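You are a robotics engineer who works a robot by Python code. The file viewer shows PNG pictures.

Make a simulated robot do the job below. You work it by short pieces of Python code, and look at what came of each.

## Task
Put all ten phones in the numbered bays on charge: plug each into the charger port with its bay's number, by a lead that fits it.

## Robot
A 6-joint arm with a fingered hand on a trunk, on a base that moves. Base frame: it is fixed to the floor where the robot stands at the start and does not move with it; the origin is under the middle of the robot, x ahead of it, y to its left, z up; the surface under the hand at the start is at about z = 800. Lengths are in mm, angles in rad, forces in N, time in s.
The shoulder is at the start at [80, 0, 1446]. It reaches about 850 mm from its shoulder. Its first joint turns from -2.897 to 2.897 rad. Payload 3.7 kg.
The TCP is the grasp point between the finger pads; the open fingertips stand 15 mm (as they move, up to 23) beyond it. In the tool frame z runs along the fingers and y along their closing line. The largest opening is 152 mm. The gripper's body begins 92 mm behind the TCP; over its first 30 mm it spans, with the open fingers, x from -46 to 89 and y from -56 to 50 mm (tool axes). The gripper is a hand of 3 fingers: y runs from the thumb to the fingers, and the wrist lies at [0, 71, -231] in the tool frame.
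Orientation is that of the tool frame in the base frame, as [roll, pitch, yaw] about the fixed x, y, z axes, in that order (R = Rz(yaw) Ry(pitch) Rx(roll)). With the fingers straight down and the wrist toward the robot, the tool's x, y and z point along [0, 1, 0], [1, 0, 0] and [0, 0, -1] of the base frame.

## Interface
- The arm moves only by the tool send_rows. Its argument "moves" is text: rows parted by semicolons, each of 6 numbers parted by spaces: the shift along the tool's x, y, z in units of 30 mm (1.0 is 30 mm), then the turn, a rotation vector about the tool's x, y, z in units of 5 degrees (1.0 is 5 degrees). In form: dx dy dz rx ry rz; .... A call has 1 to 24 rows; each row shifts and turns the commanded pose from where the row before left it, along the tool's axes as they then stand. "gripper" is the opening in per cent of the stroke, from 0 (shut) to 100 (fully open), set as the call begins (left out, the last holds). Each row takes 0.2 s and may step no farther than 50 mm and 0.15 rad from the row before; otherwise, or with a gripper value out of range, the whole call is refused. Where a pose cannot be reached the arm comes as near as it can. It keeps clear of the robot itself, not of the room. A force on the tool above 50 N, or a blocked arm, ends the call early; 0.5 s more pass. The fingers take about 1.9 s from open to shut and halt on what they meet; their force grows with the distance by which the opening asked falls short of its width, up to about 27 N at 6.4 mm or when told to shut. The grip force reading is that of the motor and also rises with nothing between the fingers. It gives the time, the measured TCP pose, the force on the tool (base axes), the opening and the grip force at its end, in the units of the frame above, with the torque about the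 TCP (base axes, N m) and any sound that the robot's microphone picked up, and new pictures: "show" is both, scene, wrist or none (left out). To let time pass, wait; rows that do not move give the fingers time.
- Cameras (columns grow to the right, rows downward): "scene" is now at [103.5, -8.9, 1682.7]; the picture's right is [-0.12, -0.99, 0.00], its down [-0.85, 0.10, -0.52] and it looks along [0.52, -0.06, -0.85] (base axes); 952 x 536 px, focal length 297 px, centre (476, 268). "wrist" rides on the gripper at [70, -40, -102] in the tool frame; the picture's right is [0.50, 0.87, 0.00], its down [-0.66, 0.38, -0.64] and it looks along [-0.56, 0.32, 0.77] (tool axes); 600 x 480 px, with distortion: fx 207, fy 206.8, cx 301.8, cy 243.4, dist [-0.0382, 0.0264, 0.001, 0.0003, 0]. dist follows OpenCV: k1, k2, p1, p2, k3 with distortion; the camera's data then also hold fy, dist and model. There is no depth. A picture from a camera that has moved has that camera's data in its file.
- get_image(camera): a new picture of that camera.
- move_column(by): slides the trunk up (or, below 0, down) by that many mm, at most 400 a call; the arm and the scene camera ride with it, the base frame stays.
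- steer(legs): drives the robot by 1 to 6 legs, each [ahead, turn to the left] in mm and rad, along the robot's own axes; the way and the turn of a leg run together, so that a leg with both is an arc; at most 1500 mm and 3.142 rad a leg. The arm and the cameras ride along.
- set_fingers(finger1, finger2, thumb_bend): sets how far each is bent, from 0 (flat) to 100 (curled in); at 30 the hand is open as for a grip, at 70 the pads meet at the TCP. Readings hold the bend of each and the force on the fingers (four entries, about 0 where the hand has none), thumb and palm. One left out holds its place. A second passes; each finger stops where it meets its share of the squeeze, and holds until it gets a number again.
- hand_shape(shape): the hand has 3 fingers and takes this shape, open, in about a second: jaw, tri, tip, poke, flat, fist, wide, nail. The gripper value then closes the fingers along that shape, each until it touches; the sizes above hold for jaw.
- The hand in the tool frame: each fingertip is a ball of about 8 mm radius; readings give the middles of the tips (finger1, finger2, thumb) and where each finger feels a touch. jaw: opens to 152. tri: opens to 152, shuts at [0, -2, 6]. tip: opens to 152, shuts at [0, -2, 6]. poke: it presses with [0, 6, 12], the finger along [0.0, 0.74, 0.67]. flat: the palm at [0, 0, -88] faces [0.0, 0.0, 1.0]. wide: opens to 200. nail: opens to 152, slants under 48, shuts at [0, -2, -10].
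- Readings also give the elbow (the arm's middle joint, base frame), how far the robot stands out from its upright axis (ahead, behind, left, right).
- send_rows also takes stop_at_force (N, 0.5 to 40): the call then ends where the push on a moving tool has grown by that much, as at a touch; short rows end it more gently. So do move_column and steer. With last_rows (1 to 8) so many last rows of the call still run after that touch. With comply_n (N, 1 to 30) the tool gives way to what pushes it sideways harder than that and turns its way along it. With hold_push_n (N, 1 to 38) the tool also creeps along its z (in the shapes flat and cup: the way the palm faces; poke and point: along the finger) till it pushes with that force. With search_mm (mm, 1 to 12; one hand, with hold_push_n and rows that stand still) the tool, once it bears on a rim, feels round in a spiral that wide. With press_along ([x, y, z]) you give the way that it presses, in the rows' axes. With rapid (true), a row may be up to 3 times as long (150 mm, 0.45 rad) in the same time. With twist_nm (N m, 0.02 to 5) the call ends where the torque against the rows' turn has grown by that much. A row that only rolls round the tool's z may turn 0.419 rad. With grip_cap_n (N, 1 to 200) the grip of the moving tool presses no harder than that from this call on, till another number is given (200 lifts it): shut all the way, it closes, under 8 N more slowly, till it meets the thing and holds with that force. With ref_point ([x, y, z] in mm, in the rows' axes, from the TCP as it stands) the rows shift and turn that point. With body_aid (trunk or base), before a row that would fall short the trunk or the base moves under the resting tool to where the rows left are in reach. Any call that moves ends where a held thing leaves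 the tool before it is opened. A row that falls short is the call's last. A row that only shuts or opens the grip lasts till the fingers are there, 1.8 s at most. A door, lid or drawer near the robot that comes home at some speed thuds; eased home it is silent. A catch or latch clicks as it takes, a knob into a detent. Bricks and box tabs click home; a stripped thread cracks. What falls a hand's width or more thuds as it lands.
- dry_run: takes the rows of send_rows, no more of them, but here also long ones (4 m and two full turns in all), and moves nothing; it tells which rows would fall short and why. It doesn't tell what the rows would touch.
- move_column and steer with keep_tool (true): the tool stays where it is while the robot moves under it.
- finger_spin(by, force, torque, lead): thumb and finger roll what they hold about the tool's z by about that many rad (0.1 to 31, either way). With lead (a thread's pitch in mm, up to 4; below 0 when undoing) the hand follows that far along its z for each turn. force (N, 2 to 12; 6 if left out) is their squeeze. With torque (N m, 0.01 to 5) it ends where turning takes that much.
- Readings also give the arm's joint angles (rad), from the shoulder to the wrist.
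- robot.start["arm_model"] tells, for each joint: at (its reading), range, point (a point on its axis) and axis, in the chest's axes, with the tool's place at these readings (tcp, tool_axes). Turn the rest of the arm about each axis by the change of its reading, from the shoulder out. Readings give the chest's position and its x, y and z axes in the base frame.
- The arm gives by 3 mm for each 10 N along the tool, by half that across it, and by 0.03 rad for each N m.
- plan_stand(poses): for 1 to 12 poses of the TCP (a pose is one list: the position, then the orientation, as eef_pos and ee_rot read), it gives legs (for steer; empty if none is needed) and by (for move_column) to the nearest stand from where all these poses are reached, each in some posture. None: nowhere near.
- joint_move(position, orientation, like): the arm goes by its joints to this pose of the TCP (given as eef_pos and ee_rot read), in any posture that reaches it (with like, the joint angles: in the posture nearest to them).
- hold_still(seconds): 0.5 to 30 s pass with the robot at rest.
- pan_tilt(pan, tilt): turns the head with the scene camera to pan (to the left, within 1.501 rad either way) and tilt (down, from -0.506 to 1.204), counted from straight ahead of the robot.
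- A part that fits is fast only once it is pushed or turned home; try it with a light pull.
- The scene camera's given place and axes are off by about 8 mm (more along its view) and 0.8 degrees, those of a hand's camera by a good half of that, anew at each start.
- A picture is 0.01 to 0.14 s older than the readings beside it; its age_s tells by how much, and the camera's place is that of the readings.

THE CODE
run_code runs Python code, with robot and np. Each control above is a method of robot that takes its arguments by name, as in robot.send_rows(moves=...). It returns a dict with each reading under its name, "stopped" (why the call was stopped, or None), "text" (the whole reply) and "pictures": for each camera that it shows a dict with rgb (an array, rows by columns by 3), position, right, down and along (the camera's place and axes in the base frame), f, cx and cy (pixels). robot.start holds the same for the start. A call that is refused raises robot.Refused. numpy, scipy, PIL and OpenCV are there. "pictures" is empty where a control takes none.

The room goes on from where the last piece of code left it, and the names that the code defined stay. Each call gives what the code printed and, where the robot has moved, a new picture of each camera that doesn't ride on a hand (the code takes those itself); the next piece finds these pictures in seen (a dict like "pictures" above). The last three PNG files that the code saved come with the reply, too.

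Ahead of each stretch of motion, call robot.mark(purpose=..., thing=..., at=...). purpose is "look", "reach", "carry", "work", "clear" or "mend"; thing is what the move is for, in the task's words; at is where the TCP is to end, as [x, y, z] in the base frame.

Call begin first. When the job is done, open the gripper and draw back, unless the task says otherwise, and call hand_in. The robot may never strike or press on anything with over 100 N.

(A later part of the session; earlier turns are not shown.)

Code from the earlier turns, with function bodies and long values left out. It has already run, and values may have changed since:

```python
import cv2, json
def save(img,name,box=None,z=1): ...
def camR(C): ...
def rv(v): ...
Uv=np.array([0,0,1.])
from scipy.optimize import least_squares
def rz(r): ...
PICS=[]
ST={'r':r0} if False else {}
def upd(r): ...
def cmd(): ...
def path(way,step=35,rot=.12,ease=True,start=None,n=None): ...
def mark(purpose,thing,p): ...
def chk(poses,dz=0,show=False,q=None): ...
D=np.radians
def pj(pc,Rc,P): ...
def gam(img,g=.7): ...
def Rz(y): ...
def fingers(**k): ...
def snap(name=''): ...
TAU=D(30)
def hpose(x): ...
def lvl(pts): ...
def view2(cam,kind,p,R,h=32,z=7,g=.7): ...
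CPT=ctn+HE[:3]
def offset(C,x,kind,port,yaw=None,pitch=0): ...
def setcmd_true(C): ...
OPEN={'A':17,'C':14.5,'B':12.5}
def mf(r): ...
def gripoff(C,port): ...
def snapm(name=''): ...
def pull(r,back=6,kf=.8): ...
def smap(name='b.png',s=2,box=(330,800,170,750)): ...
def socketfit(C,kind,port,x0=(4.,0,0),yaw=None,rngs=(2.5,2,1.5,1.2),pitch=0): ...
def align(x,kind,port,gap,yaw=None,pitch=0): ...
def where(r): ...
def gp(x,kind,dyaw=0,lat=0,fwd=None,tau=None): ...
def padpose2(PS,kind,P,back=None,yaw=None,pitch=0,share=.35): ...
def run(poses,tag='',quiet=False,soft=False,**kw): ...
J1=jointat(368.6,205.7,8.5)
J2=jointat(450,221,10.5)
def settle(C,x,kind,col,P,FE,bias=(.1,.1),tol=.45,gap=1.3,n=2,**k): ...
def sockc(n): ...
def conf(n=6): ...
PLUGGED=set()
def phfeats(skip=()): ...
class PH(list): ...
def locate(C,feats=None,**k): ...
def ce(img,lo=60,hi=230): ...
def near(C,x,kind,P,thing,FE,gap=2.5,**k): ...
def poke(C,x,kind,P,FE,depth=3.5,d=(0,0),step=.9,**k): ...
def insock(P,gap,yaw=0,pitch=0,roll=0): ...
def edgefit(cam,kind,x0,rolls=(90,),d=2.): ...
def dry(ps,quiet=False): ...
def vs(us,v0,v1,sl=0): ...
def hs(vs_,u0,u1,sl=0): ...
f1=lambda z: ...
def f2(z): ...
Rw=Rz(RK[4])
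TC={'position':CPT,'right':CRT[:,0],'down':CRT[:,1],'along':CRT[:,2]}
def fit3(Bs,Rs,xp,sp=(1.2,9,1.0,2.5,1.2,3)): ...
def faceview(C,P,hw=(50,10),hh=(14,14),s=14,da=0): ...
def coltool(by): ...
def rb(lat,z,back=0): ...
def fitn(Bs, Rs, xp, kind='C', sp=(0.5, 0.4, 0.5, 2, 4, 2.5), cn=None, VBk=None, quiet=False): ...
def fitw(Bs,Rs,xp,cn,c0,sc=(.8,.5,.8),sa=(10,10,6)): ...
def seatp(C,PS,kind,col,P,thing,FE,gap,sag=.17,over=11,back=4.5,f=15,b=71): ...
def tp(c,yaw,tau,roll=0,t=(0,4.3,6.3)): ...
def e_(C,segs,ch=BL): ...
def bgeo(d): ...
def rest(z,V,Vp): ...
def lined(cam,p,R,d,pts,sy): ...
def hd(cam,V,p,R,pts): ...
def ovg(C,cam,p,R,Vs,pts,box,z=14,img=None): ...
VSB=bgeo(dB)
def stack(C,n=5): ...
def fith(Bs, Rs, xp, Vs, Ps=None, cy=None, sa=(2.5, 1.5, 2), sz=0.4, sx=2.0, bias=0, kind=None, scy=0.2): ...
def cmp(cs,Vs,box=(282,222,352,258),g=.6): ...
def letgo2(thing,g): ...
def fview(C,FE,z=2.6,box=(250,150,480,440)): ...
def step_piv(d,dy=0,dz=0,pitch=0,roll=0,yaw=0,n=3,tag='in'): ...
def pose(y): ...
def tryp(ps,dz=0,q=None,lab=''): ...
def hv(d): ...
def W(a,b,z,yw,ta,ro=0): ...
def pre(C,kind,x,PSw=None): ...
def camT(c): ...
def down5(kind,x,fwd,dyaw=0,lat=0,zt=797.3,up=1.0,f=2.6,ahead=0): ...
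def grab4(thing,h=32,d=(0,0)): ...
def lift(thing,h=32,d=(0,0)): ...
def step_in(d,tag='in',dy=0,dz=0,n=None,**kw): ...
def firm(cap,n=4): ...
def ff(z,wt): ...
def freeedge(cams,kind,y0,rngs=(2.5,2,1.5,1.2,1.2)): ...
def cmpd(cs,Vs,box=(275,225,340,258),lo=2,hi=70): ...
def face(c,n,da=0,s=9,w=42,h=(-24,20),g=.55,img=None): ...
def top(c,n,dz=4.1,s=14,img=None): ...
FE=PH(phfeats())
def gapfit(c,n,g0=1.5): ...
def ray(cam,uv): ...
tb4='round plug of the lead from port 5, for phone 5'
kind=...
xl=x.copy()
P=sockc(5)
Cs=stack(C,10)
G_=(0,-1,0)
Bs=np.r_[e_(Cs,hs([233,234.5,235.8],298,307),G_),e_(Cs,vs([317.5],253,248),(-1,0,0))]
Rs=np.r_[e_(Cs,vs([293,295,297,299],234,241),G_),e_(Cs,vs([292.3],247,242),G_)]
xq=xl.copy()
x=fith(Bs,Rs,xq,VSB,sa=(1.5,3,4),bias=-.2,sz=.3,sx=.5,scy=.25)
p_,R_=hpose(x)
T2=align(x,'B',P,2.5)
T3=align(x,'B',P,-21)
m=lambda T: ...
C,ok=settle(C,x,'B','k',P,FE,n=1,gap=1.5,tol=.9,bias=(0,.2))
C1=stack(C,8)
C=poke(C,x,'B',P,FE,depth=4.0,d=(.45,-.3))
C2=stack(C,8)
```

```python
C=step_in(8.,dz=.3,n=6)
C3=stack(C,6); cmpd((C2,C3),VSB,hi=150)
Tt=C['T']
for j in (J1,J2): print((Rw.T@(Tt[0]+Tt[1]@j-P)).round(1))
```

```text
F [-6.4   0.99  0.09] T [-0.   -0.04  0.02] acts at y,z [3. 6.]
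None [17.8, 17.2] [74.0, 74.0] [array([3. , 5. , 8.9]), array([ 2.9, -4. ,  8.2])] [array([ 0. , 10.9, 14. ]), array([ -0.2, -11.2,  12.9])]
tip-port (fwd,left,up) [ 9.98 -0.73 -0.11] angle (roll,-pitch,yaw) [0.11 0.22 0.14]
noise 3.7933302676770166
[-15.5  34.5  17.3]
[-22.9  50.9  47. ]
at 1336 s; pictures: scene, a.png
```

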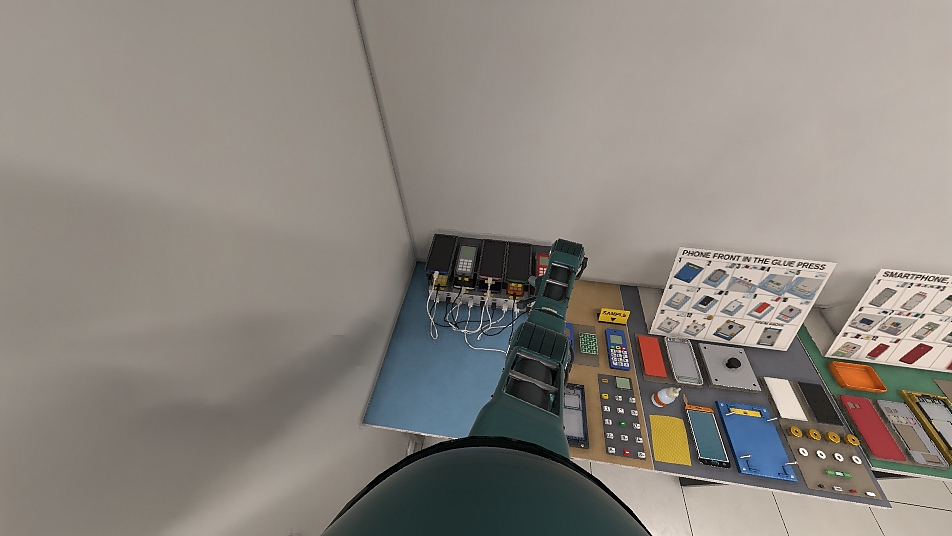

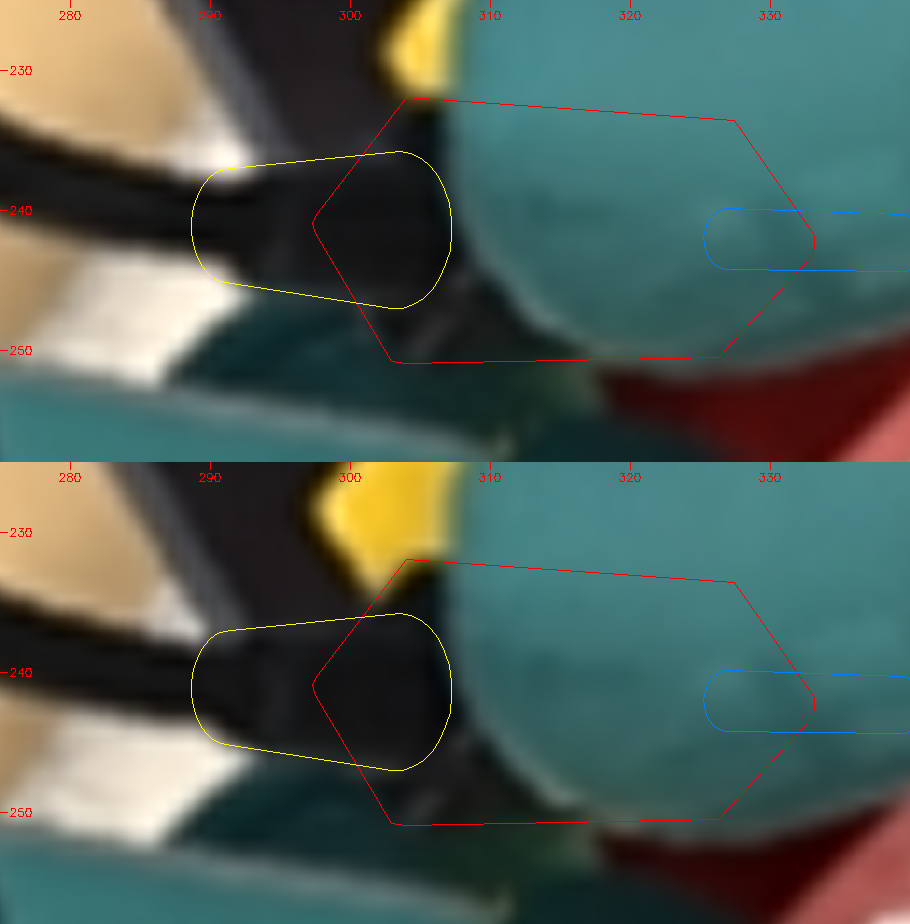

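```python
C=step_in(7.5,dy=.5,dz=.7,n=6)
```

```text
F [-10.73  -0.23   0.4 ] T [-0.05 -0.16 -0.13] acts at y,z [-12.  15.]
None [18.6, 22.5] [74.0, 74.0] [array([3.6, 4.9, 9.4]), array([ 3.6, -3.8,  8.9])] [array([ 0. , 10.9, 14. ]), array([ -0.8, -11.3,  14.1])]
tip-port (fwd,left,up) [13.29 -0.81  0.51] angle (roll,-pitch,yaw) [ 0.07  0.19 -0.24]
at 1338 s; pictures: scene
```

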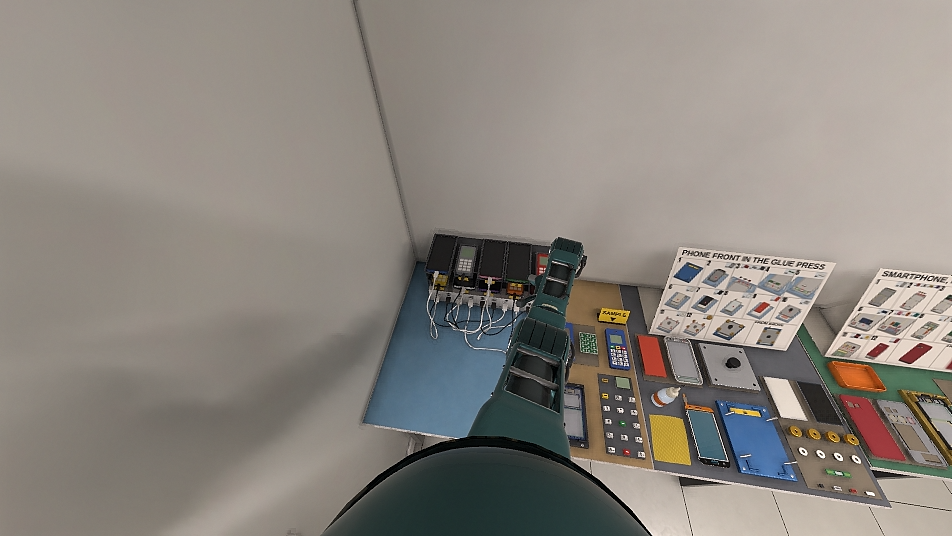

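```python
Tt=C['T']
for sg in (1,-1):
    print([(Rw.T@(Tt[0]+Tt[1]@(j*[sg,1,1])-P)).round(1) for j in (J1,J2)])
print([ (Rw.T@(Tt[0]+Tt[1]@np.array(t)-P)).round(1) for t in C['r']['fingertips'][:2]],[ (Rw.T@(Tt[0]+Tt[1]@np.array(t)-P)).round(1) for t in C['r']['touch'][:2]])
C4=stack(C,6); cmpd((C3,C4),VSB,hi=150); save(gam(C4['rgb'],.7)[150:330,220:440],'b.png',z=5)
```

```text
[array([-11.9,  34.6,  17.9]), array([-19.3,  51.1,  47.6])]
[array([ -9.5, -35.9,  17.8]), array([-15.7, -53. ,  47.6])]
[array([-18.9,   9.9,   5. ]), array([-19. , -12.3,   5.1])] [array([-15.1,   4.1,   0.6]), array([-14.7,  -4.6,   0.1])]
noise 3.650669798727096
at 1338 s; pictures: a.png, b.png
```

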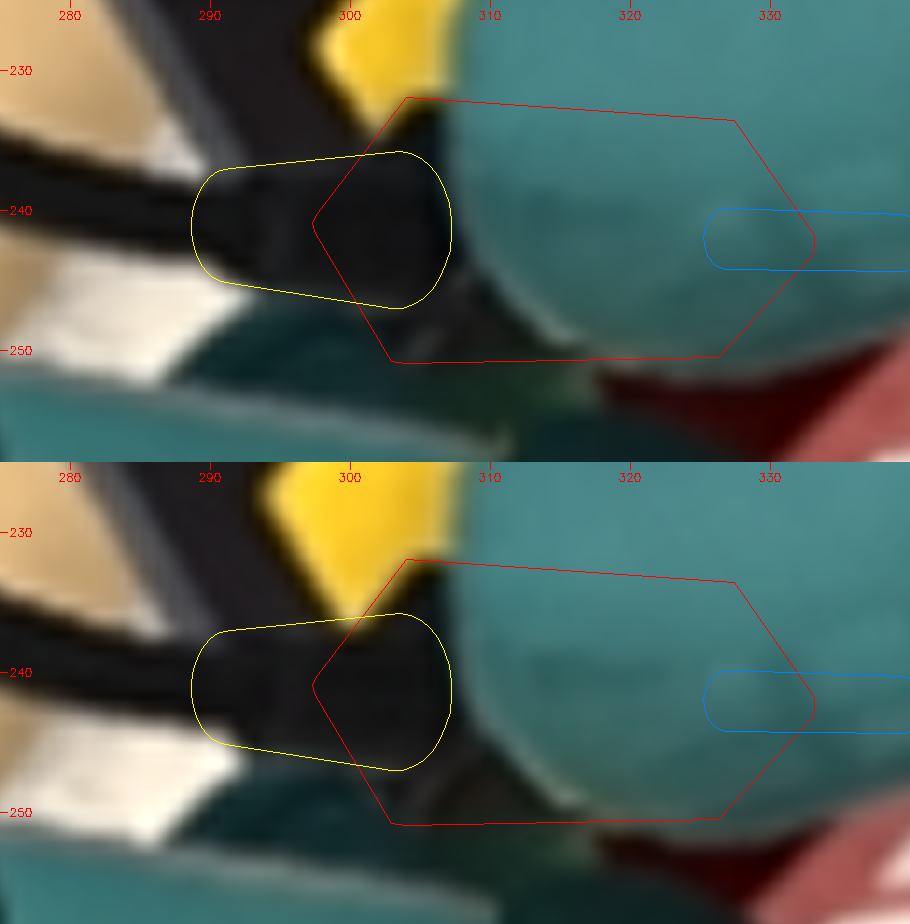

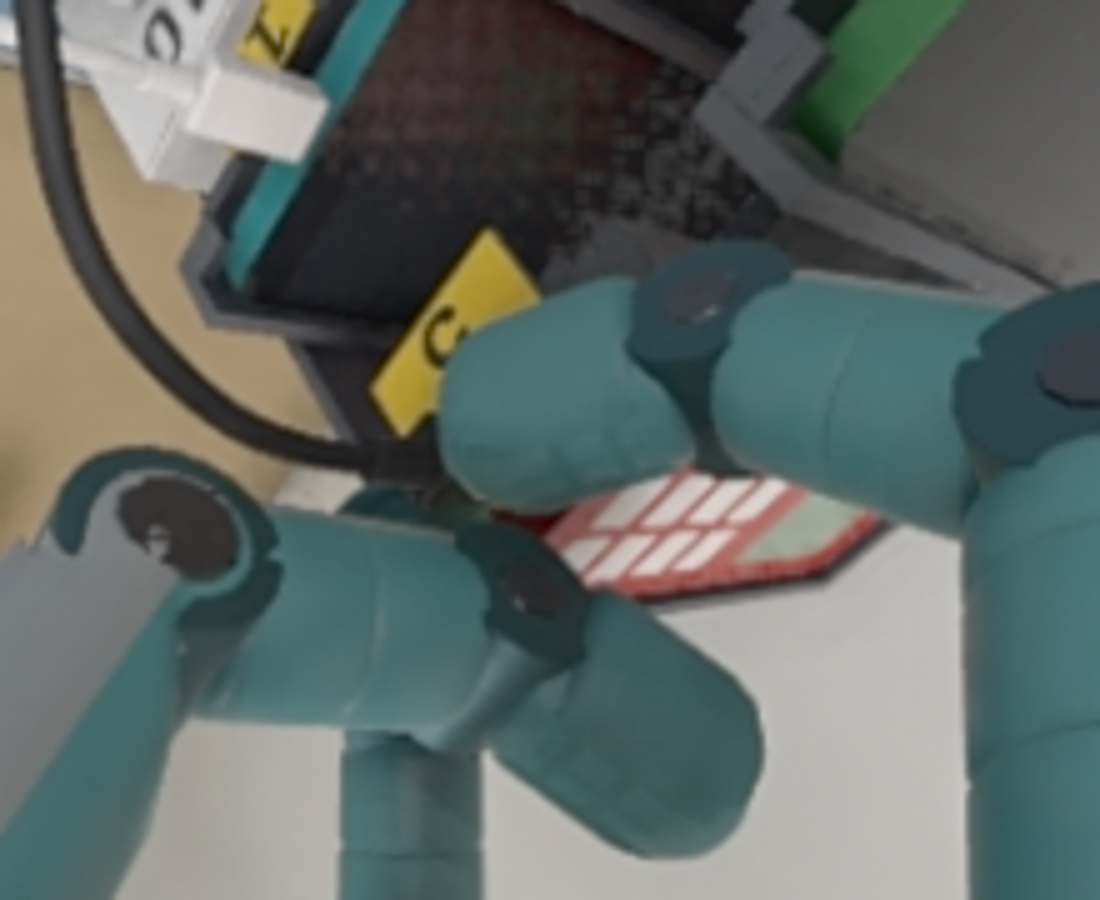

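```python
def step_pin(d,off=(-15,0,0),dy=0,dz=0,pitch=0,yaw=0,n=4,m=2,tag='in'):
    p,R=cmd(); pv=P+Rw@np.array(off)+(p-C['T'][0]); ps=[]
    Qf=lambda s: rv(Rw[:,1]*D(pitch*s))@Rz(D(yaw*s))
    for s in np.linspace(0,1,n+1)[1:]: ps.append((pv+Qf(s)@(p-pv)+Rw@np.array([0,dy,dz])*s,Qf(s)@R))
    q,Q=ps[-1]
    for s in list(np.linspace(0,1,m+1)[1:])+[1,1,1]: ps.append((q+Rw@np.array([d,0,0])*s,Q))
    r=run(ps,tag,quiet=True); where(r); print(r.get('heard'),r['finger forces'][:2],r['bend'][:2],lvl(r['touch'][:2]),lvl(r['fingertips'][:2]))
    C_=snapm(tag); locate(C_,FE,quiet=True); offset(C_,x,kind,P); Tt=C_['T']
    print([(Rw.T@(Tt[0]+Tt[1]@(J1*[sg,1,1])-P)).round(1) for sg in (1,-1)],[ (Rw.T@(Tt[0]+Tt[1]@np.array(t)-P)).round(1) for t in C_['r']['touch'][:2]]); return C_
C=step_pin(1.5,dy=.4,pitch=-8,yaw=-2.2)
```

```text
{'heard': 'snap'}
F [-9.76 -0.25 -0.88] T [-0.02 -0.11 -0.02] acts at y,z [-2. 11.]
snap [19.2, 19.8] [74.0, 74.0] [array([2.5, 4.8, 8.8]), array([ 2.9, -4. ,  9.4])] [array([ 0. , 10.9, 14. ]), array([ -0.8, -11.3,  14.1])]
tip-port (fwd,left,up) [15.96 -1.17  4.46] angle (roll,-pitch,yaw) [ 0.22 -7.52 -2.08]
[array([-10.2,  35. ,  18.4]), array([-10.1, -35.6,  18.4])] [array([-12.9,   4.5,  -0. ]), array([-12.6,  -4.3,   0.6])]
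at 1340 s; pictures: scene
```

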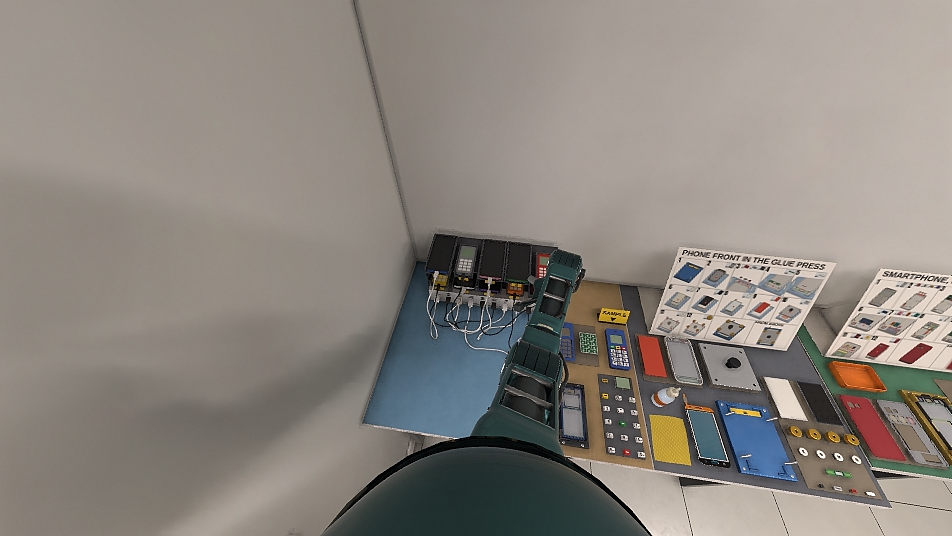

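```python
r=pull(ST['r'],3.5,kf=.62)
r=letgo2(tb4,OPEN['C'])
PLUGGED.add(5); FE=PH(phfeats())
C=snap('after5'); locate(C,FE,quiet=True); Ca5=stack(C,8); Ca5['cam']=dict(C['cam']); Ca5['cam']['rgb']=Ca5['rgb']
y5,PS5=socketfit(Ca5,'B',P,(1.3,0,0),rngs=(2.5,1.8,1.2)); y9,_=socketfit(Ca5,'B',sockc(9),(1.3,0,0),rngs=(2.5,1.8,1.2)); y10,_=socketfit(Ca5,'C',sockc(10),(.5,0,0),rngs=(2.5,1.8,1.2))
save(np.hstack([view2(Ca5['cam'],'B',*PS5,h=40,z=9),cv2.resize(gam(C['rgb'],.8),(900,720),interpolation=cv2.INTER_CUBIC)]),'a.png')
S=smap()
```

```text
pull t 1341.1 stop None p [731.39 262.93 968.  ] err [ 3.81 -1.83 -1.31] rerr [-0.09 -0.18  0.04] F [ 3.06 -1.1   1.4 ] ff [13.3, 13.8, 0.1, 0.0, 0.0, 0.0] zc 1476.8
pull force [ 2.6  -0.97  1.88] None
let go t 1344.0 stop None p [717.94 262.71 999.  ] err [ 1.32 -1.66 -0.25] rerr [-0.14 -0.06 -0.02] F [-0.86  0.03  0.  ] ff [0.0, 0.1, 0.0, 0.1, 0.0, 0.1] zc 1476.0
noise 2.5473555672299812
in socket: gap,yaw,pitch,dy,dz,roll [ -0.71   2.87   7.6   -0.05   0.02 -21.78] rms 0.57 68
in socket: gap,yaw,pitch,dy,dz,roll [ 0.98  0.4  -2.64  0.12  0.03  3.72] rms 0.32 66
in socket: gap,yaw,pitch,dy,dz,roll [ 0.47  1.67  2.02 -0.21  0.07 -0.96] rms 0.33 95
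at 1344 s; pictures: scene, a.png, b.png
```

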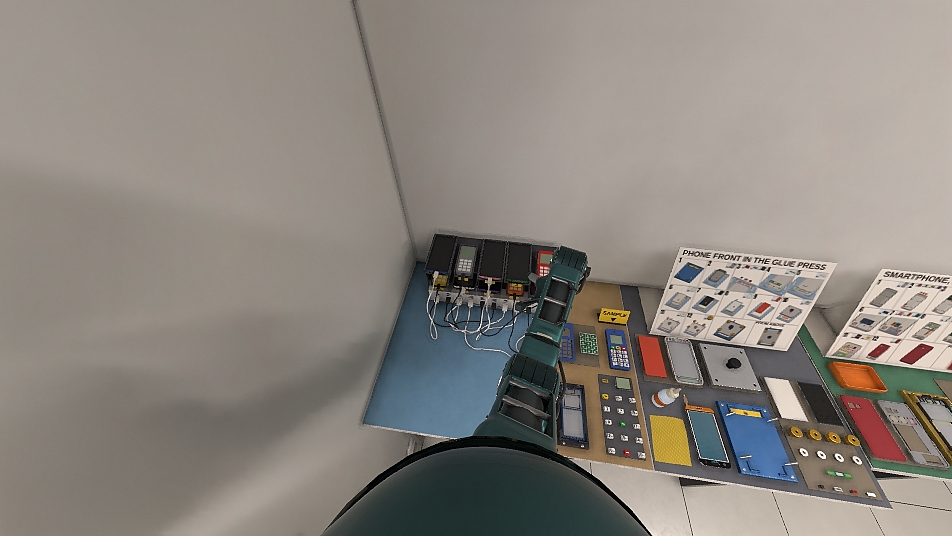

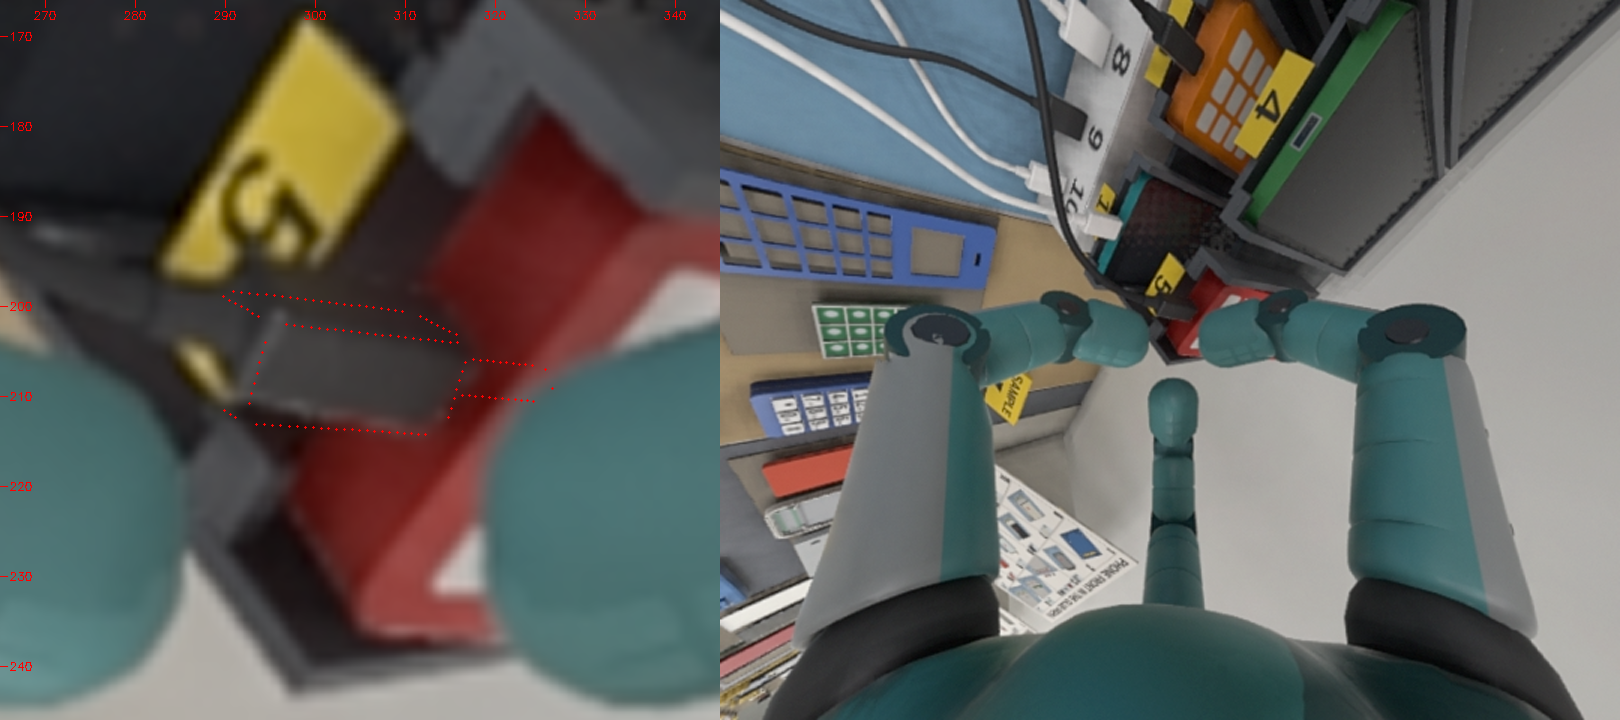

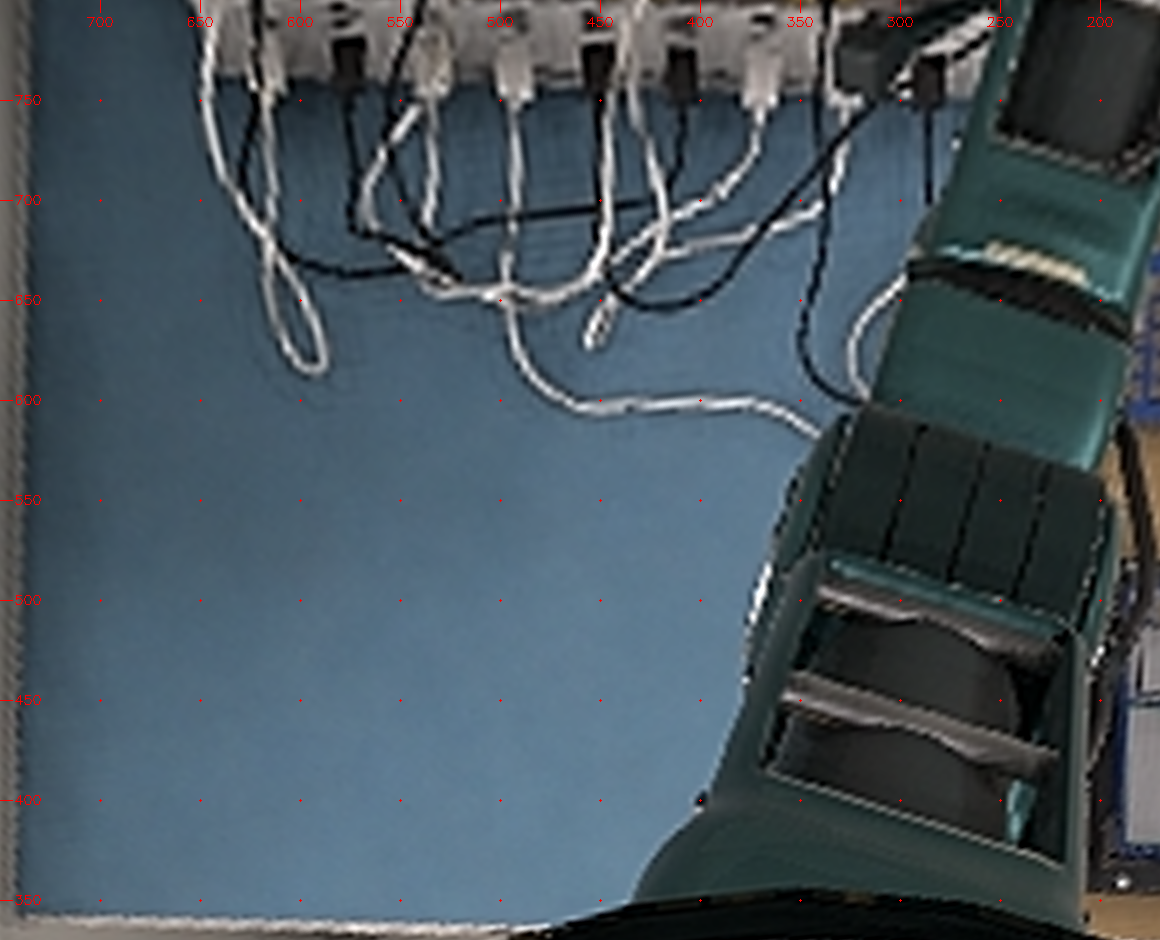

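```python
Ch=[c for c in PICS if c['name']=='hover'][-1]; yb,PSb=edgefit(Ch['cam'],'C',np.array([531,240,D(-102)]),rolls=(0,),d=3.)
save(view2(Ch['cam'],'C',*PSb,h=45,z=8),'a.png')
tc6='USB-C plug of the lead from port 4, for phone 4'
xc=yb[:3].copy(); G=gp(xc,'C',fwd=18.5); H=(G[0]+Uv*29,G[1]); print(H[0],G[0]+G[1]@CPT)
ps=path([W(655,252,992,-18,45),W(568,248,920,-64,38),H],rot=.125,step=36); m,e,q=chk(ps); print(len(ps),m,e); dry(ps)
im=np.clip((Ca5['rgb'][...,0].astype(float)-Ca5['rgb'][...,1]*.5)*3,0,255); im=np.dstack([im]*3)
save(np.hstack([ovg(Ca5,Ca5['cam'],*insock(sockc(5),1.3,0,0,0),VSB[:1],[],np.array([278,180,330,230]),z=13,img=i_) for i_ in (gam(Ca5['rgb'],.5),im.astype(np.uint8))]),'b.png')
```

```text
[(np.float64(83.2), [532.0, 242.5, -104.2, 0.8, -1.2]), (np.float64(83.0), [532.0, 242.5, -104.4, 1.1, -1.3]), (np.float64(71.6), [531.7, 240.3, -103.0, -0.6, -1.1])]
[536.57 260.44 824.6 ] [621.07 328.01 858.68]
17 0.197 0.0
dry: ok
at 1344 s; pictures: scene, a.png, b.png
```

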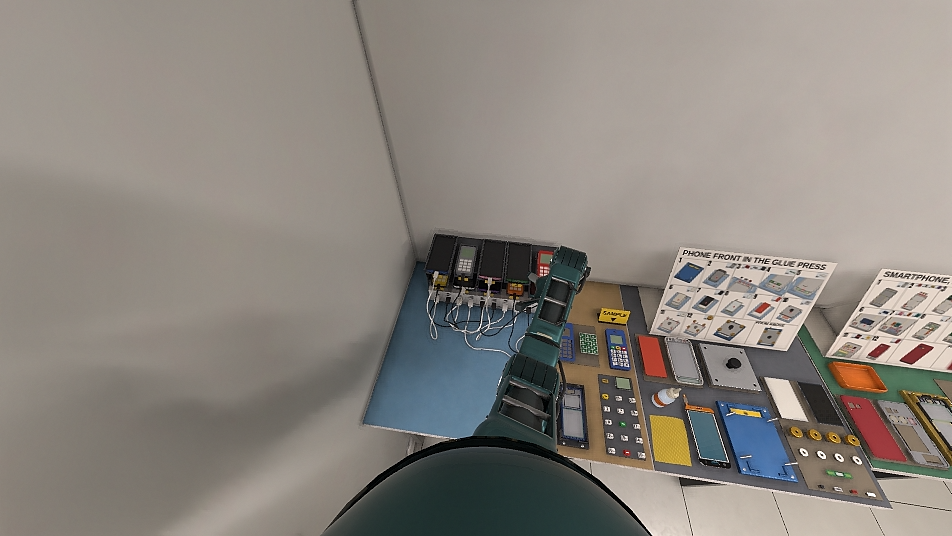

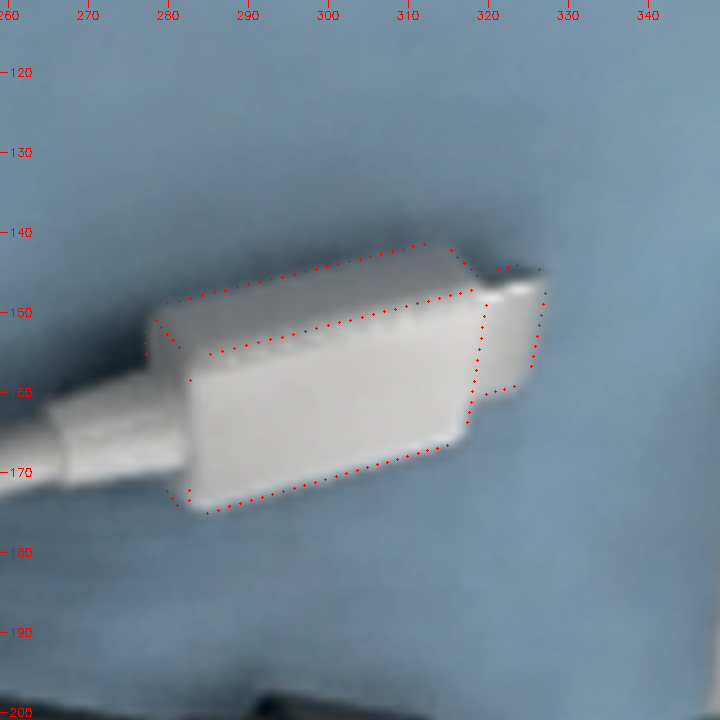

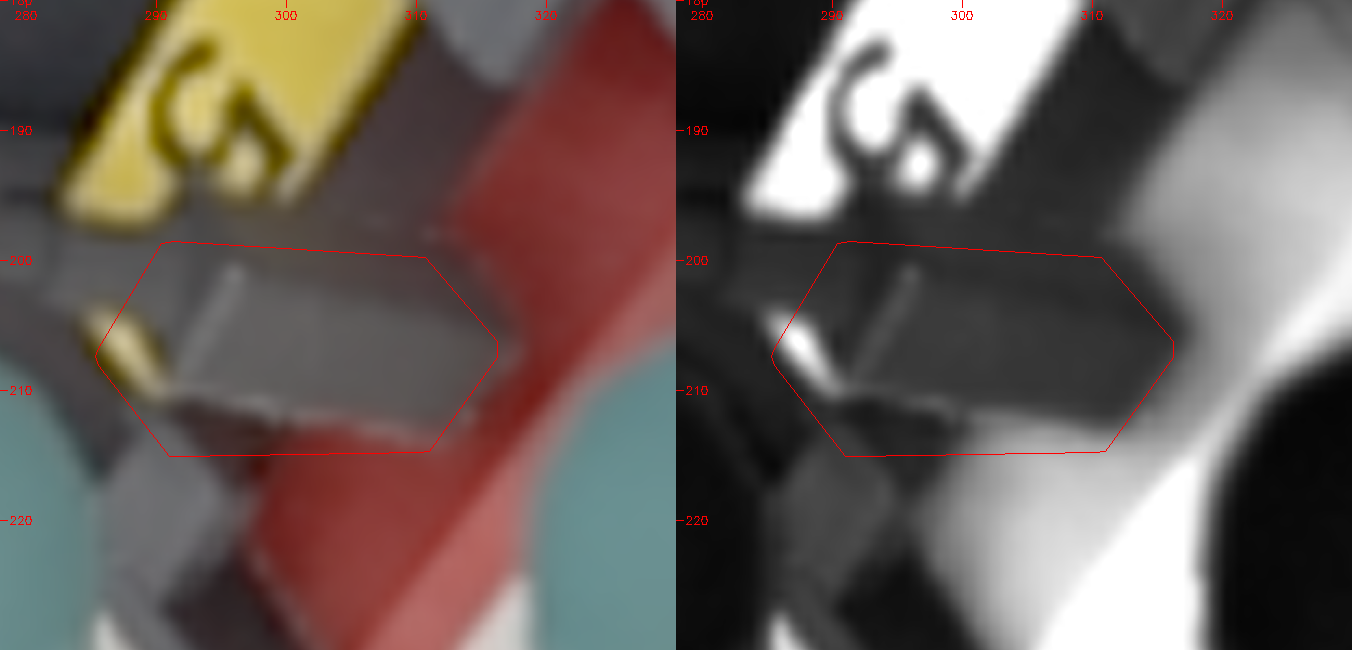

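```python
cam=Ca5['cam']
obs={( -21.2,4.15,4.1):(296.2,200.4),(-21.2,-4.15,4.1):(291.2,209.6),(0,-4.15,4.1):(312.3,214.0),(0,4.15,4.1):(318.0,205.8),(0,4.15,-4.1):(313,198.6),(-21.2,4.15,-4.1):(291.8,194.3)}
X=np.array(list(obs)); U=np.array(list(obs.values())); X[:,1:]*=.94
def f(y):
    p,R=insock(P+Rw@[0,y[4],y[5]],y[0],y[1],y[2],y[3]); return np.r_[(pj(cam['position'],camR(cam),X@R.T+p)-U).ravel()/.6,y[4:]/.5]
so=least_squares(f,[1,0,0,0,0,0]); print(so.x.round(2),so.fun.round(1),np.sqrt(np.diag(np.linalg.inv(so.jac.T@so.jac))).round(1))
y=so.x; save(ovg(Ca5,cam,*insock(P+Rw@[0,y[4],y[5]],y[0],y[1],y[2],y[3]),VSB,U,np.array([270,180,330,230]),z=15,img=gam(Ca5['rgb'],.5)),'a.png')
```

```text
[-0.61 -2.9   8.54 -2.74  0.46 -0.38] [ 0.8  0.4 -0.6  0.5  0.2  0.   0.3 -0.1 -0.2  1.2 -0.6 -1.   0.9 -0.8] [0.7 1.1 1.3 2.4 0.3 0.4]
at 1344 s; pictures: a.png
```

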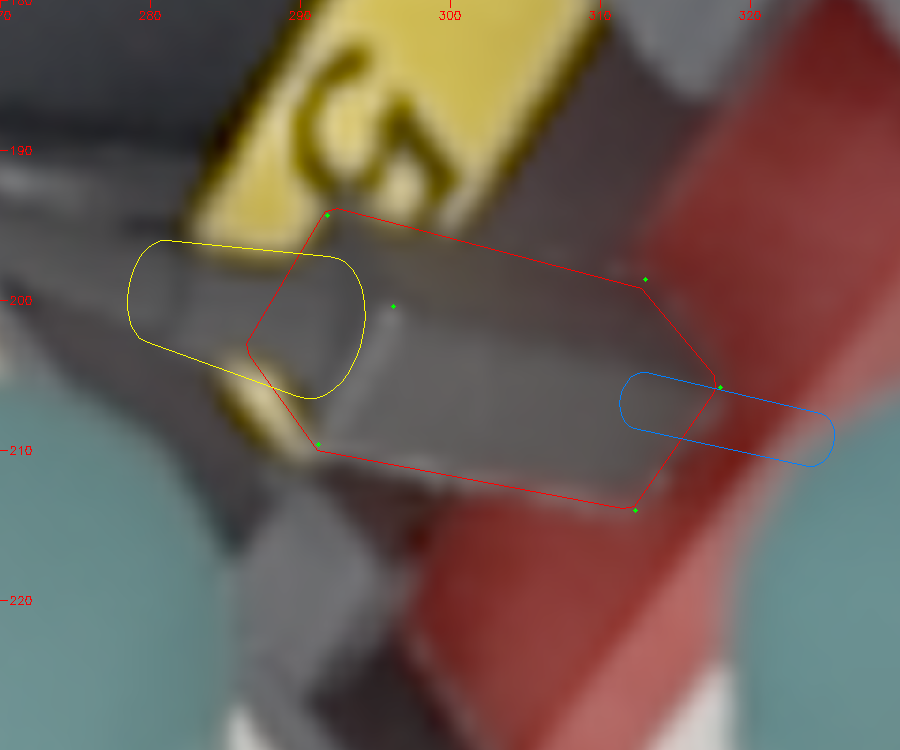

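```python
c5=[c for c in PICS if c['name']=='front5'][-1]
save(np.vstack([np.hstack([face(PICS[398],5),face(Ca5,5)]),np.hstack([face(PICS[797],2),face(PICS[420],9)])]),'a.png')
def topv(c,n,dz=7.5,s=5):
    cam=c['cam']; P_=sockc(n); xs=np.arange(-30,130,1/s); ys=np.arange(40,-40,-1/s); X_,Y=np.meshgrid(xs,ys)
    X=P_+(Rw@np.stack([X_.ravel(),Y.ravel(),np.full(Y.size,dz)])).T; uv=pj(cam['position'],camR(cam),X).astype(np.float32)
    return np.ascontiguousarray(cv2.remap(gam(c['rgb'],.6).astype(np.uint8),uv[:,0].reshape(Y.shape),uv[:,1].reshape(Y.shape),cv2.INTER_CUBIC))
nn=[c for c in PICS if c['name']=='near'][-1]
save(np.vstack([topv(nn,5),topv(Ca5,5)]),'b.png')
```

```text
at 1344 s; pictures: a.png, b.png
```

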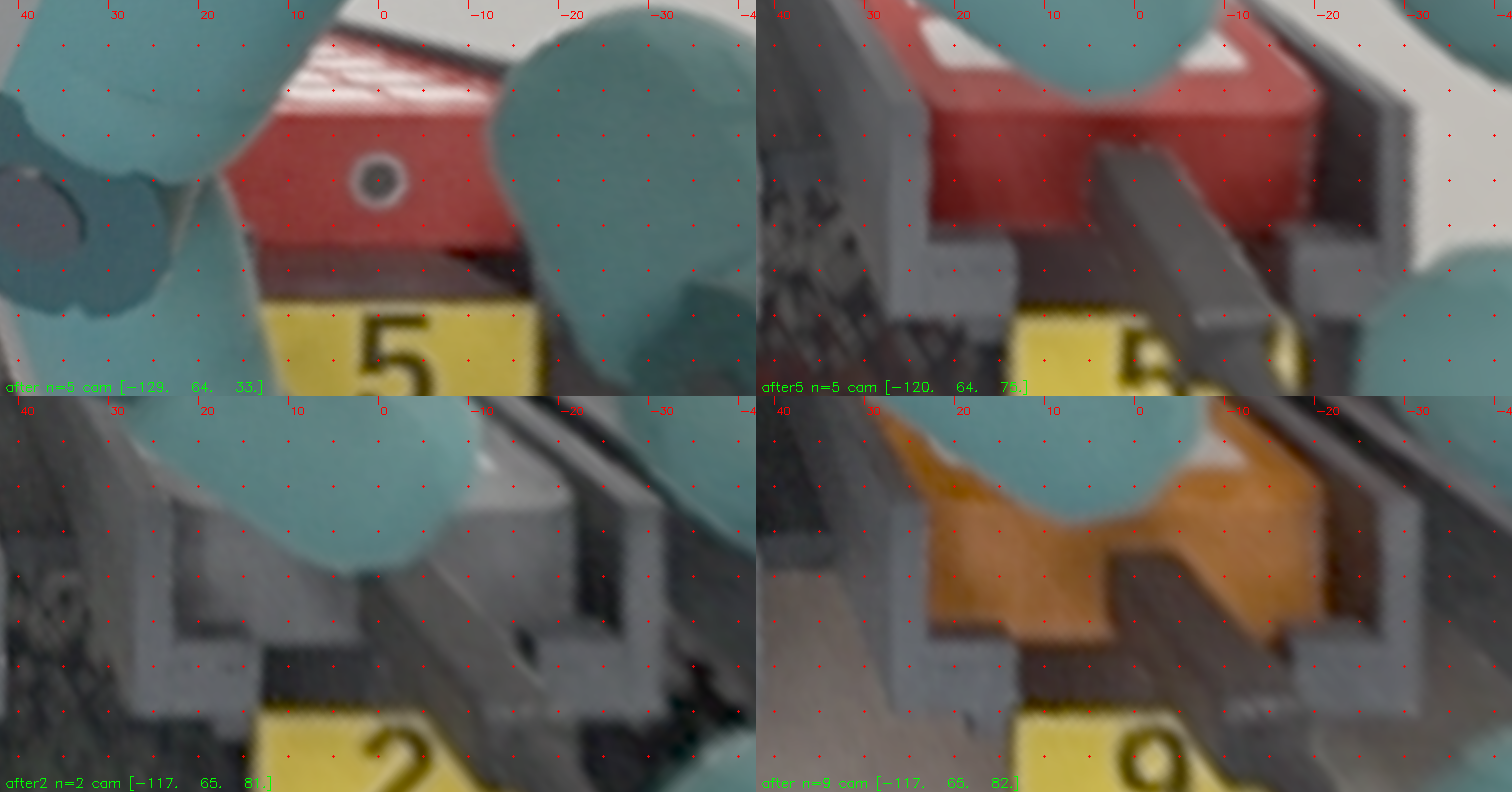

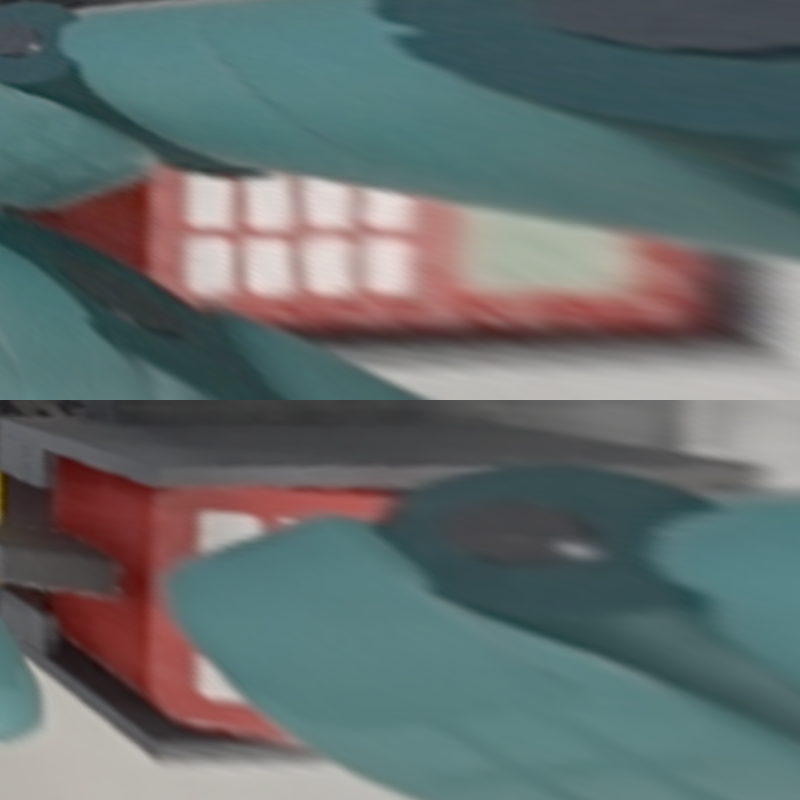

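```python
im=np.ascontiguousarray(gam(Ca5['rgb'],.6).astype(np.uint8)); cam=Ca5['cam']
Z=5; x0,y0=270,120; big=cv2.resize(im[y0:y0+160,x0:x0+200],None,fx=Z,fy=Z,interpolation=cv2.INTER_CUBIC)
for ang,colr in ((0,(0,255,0)),(8.4,(255,255,0))):
    Q=rv(Rw[:,1]*-D(ang)); o=np.array([2.7 if ang else 0,0,-7.5])
    for ya in (21,-21):
        L=np.array([[t,ya,15] for t in np.linspace(0,112,15)]); Xw=P+Rw@o+(L@Rw.T)@Q.T
        for q in (pj(cam['position'],camR(cam),Xw)-[x0,y0])*Z: cv2.circle(big,tuple(q.round().astype(int).tolist()),2,colr,-1)
save(big,'a.png')
Ss=np.mean([robot.get_image(camera='scene')['pictures']['scene']['rgb'].astype(float) for i in range(4)],0)
save(gam(Ss,.7)[220:320,490:600],'b.png',z=9)
```

```text
at 1344 s; pictures: a.png, b.png
```

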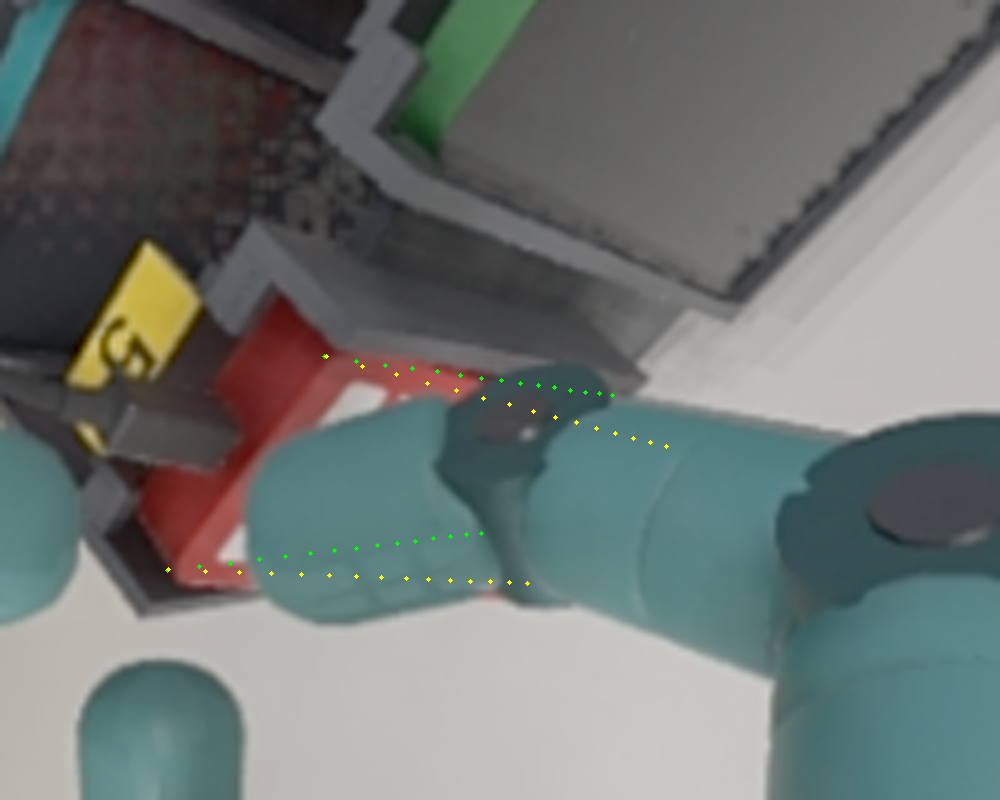

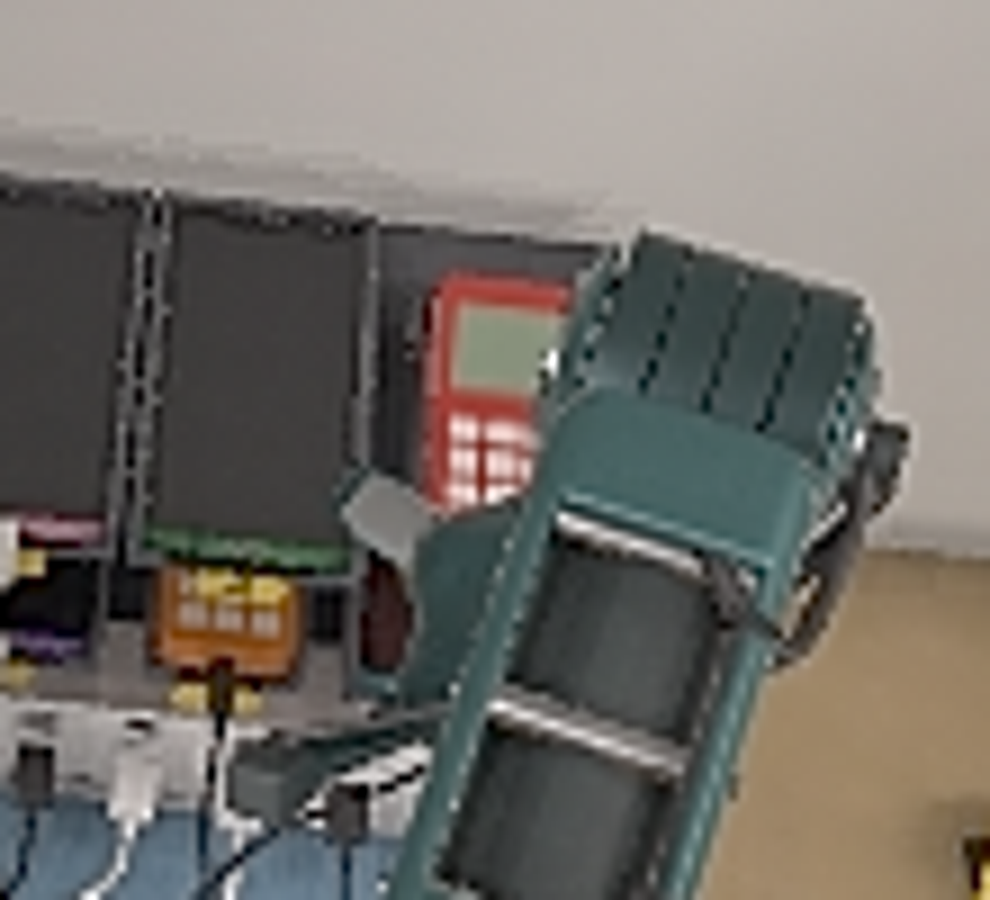

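```python
tp5='phone 5, tipped up in its bay'
y=so.x; PS=insock(P+Rw@[0,y[4],y[5]],y[0],y[1],y[2],y[3])
G=padpose2(PS,'B',P,back=15.5,share=1.); print(G[0],np.degrees(TAU),chk([(G[0]+[0,0,12],G[1]),G])[:2])
mark('mend',tp5,G[0])
r=fingers(finger1=63.5,finger2=63.5,thumb_bend=100)
if max(r['bend'][:2])>65.2: r=upd(robot.hold_still(seconds=.6)); print(r['bend'],rz(r))
C=snap('hang5'); locate(C,FE); setcmd_true(C)
save(gam(C['rgb'],.6)[130:300,240:450],'a.png',z=5)
```

```text
[722.56 265.64 980.42] 29.999999999999996 (np.float64(0.172), np.float64(0.0))
fingers None [68.0, 68.0, 99.0] [(16.4, 1.5), (16.1, 1.8), (-28.3, -38.4)] [0.1, 0.0, 0.0, 0.0, 0.0, 0.1]
[63.0, 63.0, 99.0] [(21.9, 6.3), (21.7, 5.6), (-28.5, -40.4)]
locate2 [0.53 0.24 0.38 0.07 0.15 0.08] sd [0.16 0.07 0.1 ] med 0.31 [('L4', 36), ('S4', 20), ('L5', 27), ('L9', 20), ('L10', 23), ('D8', 54), ('D9', 52), ('D10', 54)]
at 1346 s; pictures: scene, a.png
```

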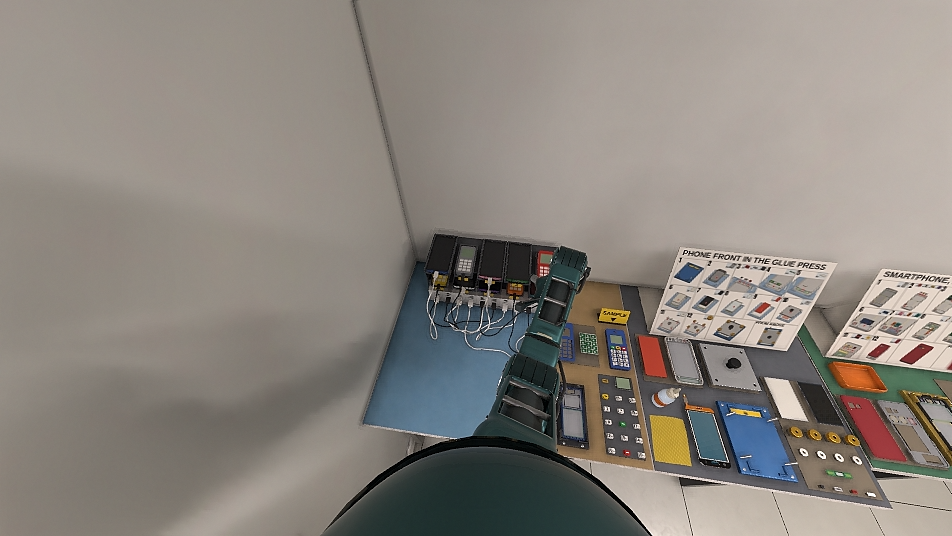

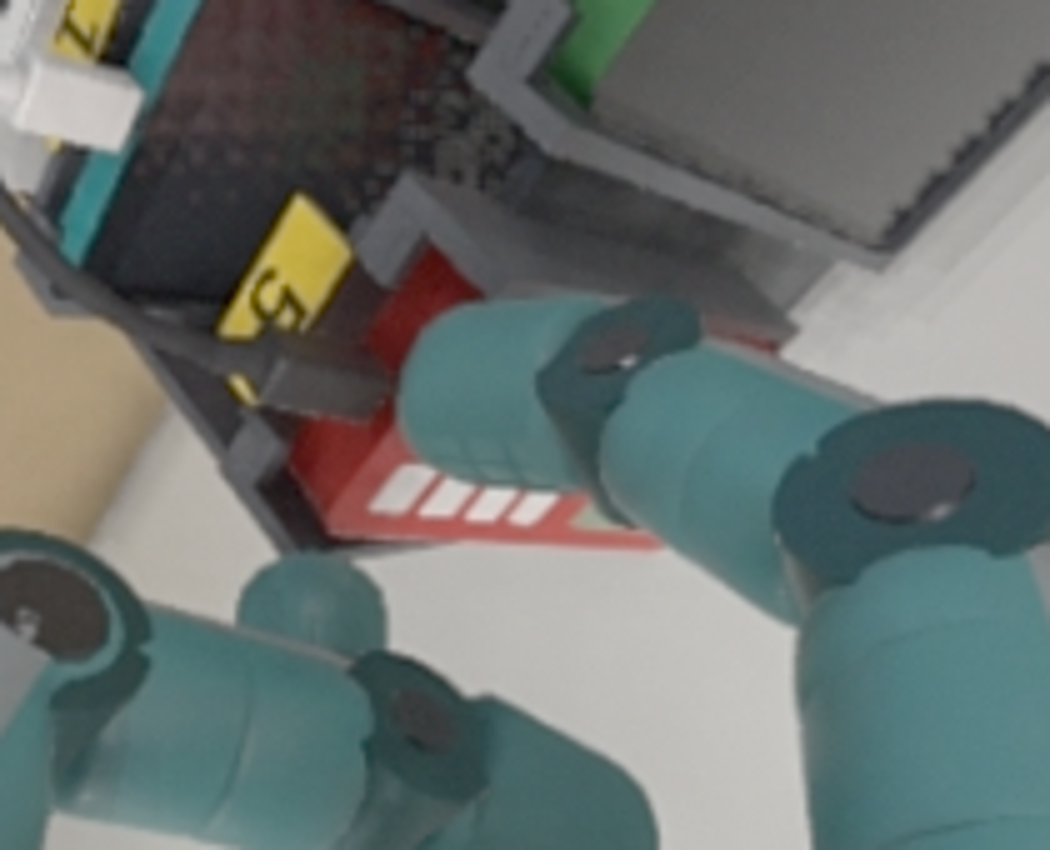

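```python
r=run(path([(G[0]+[0,0,12],G[1]),G],step=10),'to pads')
C=snap('pads'); locate(C,FE); e=C['T'][0]-G[0]; print('landing',e,r['finger forces'][:2])
if max(r['finger forces'][:2])<.5 and abs(e[1])<2 and abs(e[2])<2.2:
    r=fingers(finger1=72,finger2=72); t=r.get('touch'); print(t and lvl([q for q in t[:2] if q is not None]),mf(r))
    C=snap('pads'); locate(C,FE,quiet=True); print(gripoff(C,P))
save(gam(C['rgb'],.6)[150:320,240:450],'a.png',z=5)
```

```text
to pads t 1347.3 stop None p [723.38 265.33 979.1 ] err [ 0.82 -0.31 -1.32] rerr [-0.06 -0.06 -0.3 ] F [-2.16  0.15  0.8 ] ff [1.2, 0.8, 0.0, 0.1, 0.0, 0.1] zc 1476.0
locate2 [-0.34 -0.13 -0.07  0.03  0.05  0.05] sd [0.14 0.06 0.1 ] med 0.33 [('L4', 36), ('S4', 20), ('L5', 14), ('L9', 27), ('L10', 21), ('D7', 6), ('D8', 54), ('D9', 42), ('D10', 48)]
landing [ 0.09 -0.09 -1.02] [1.2, 0.8]
at 1347 s; pictures: scene, a.png
```

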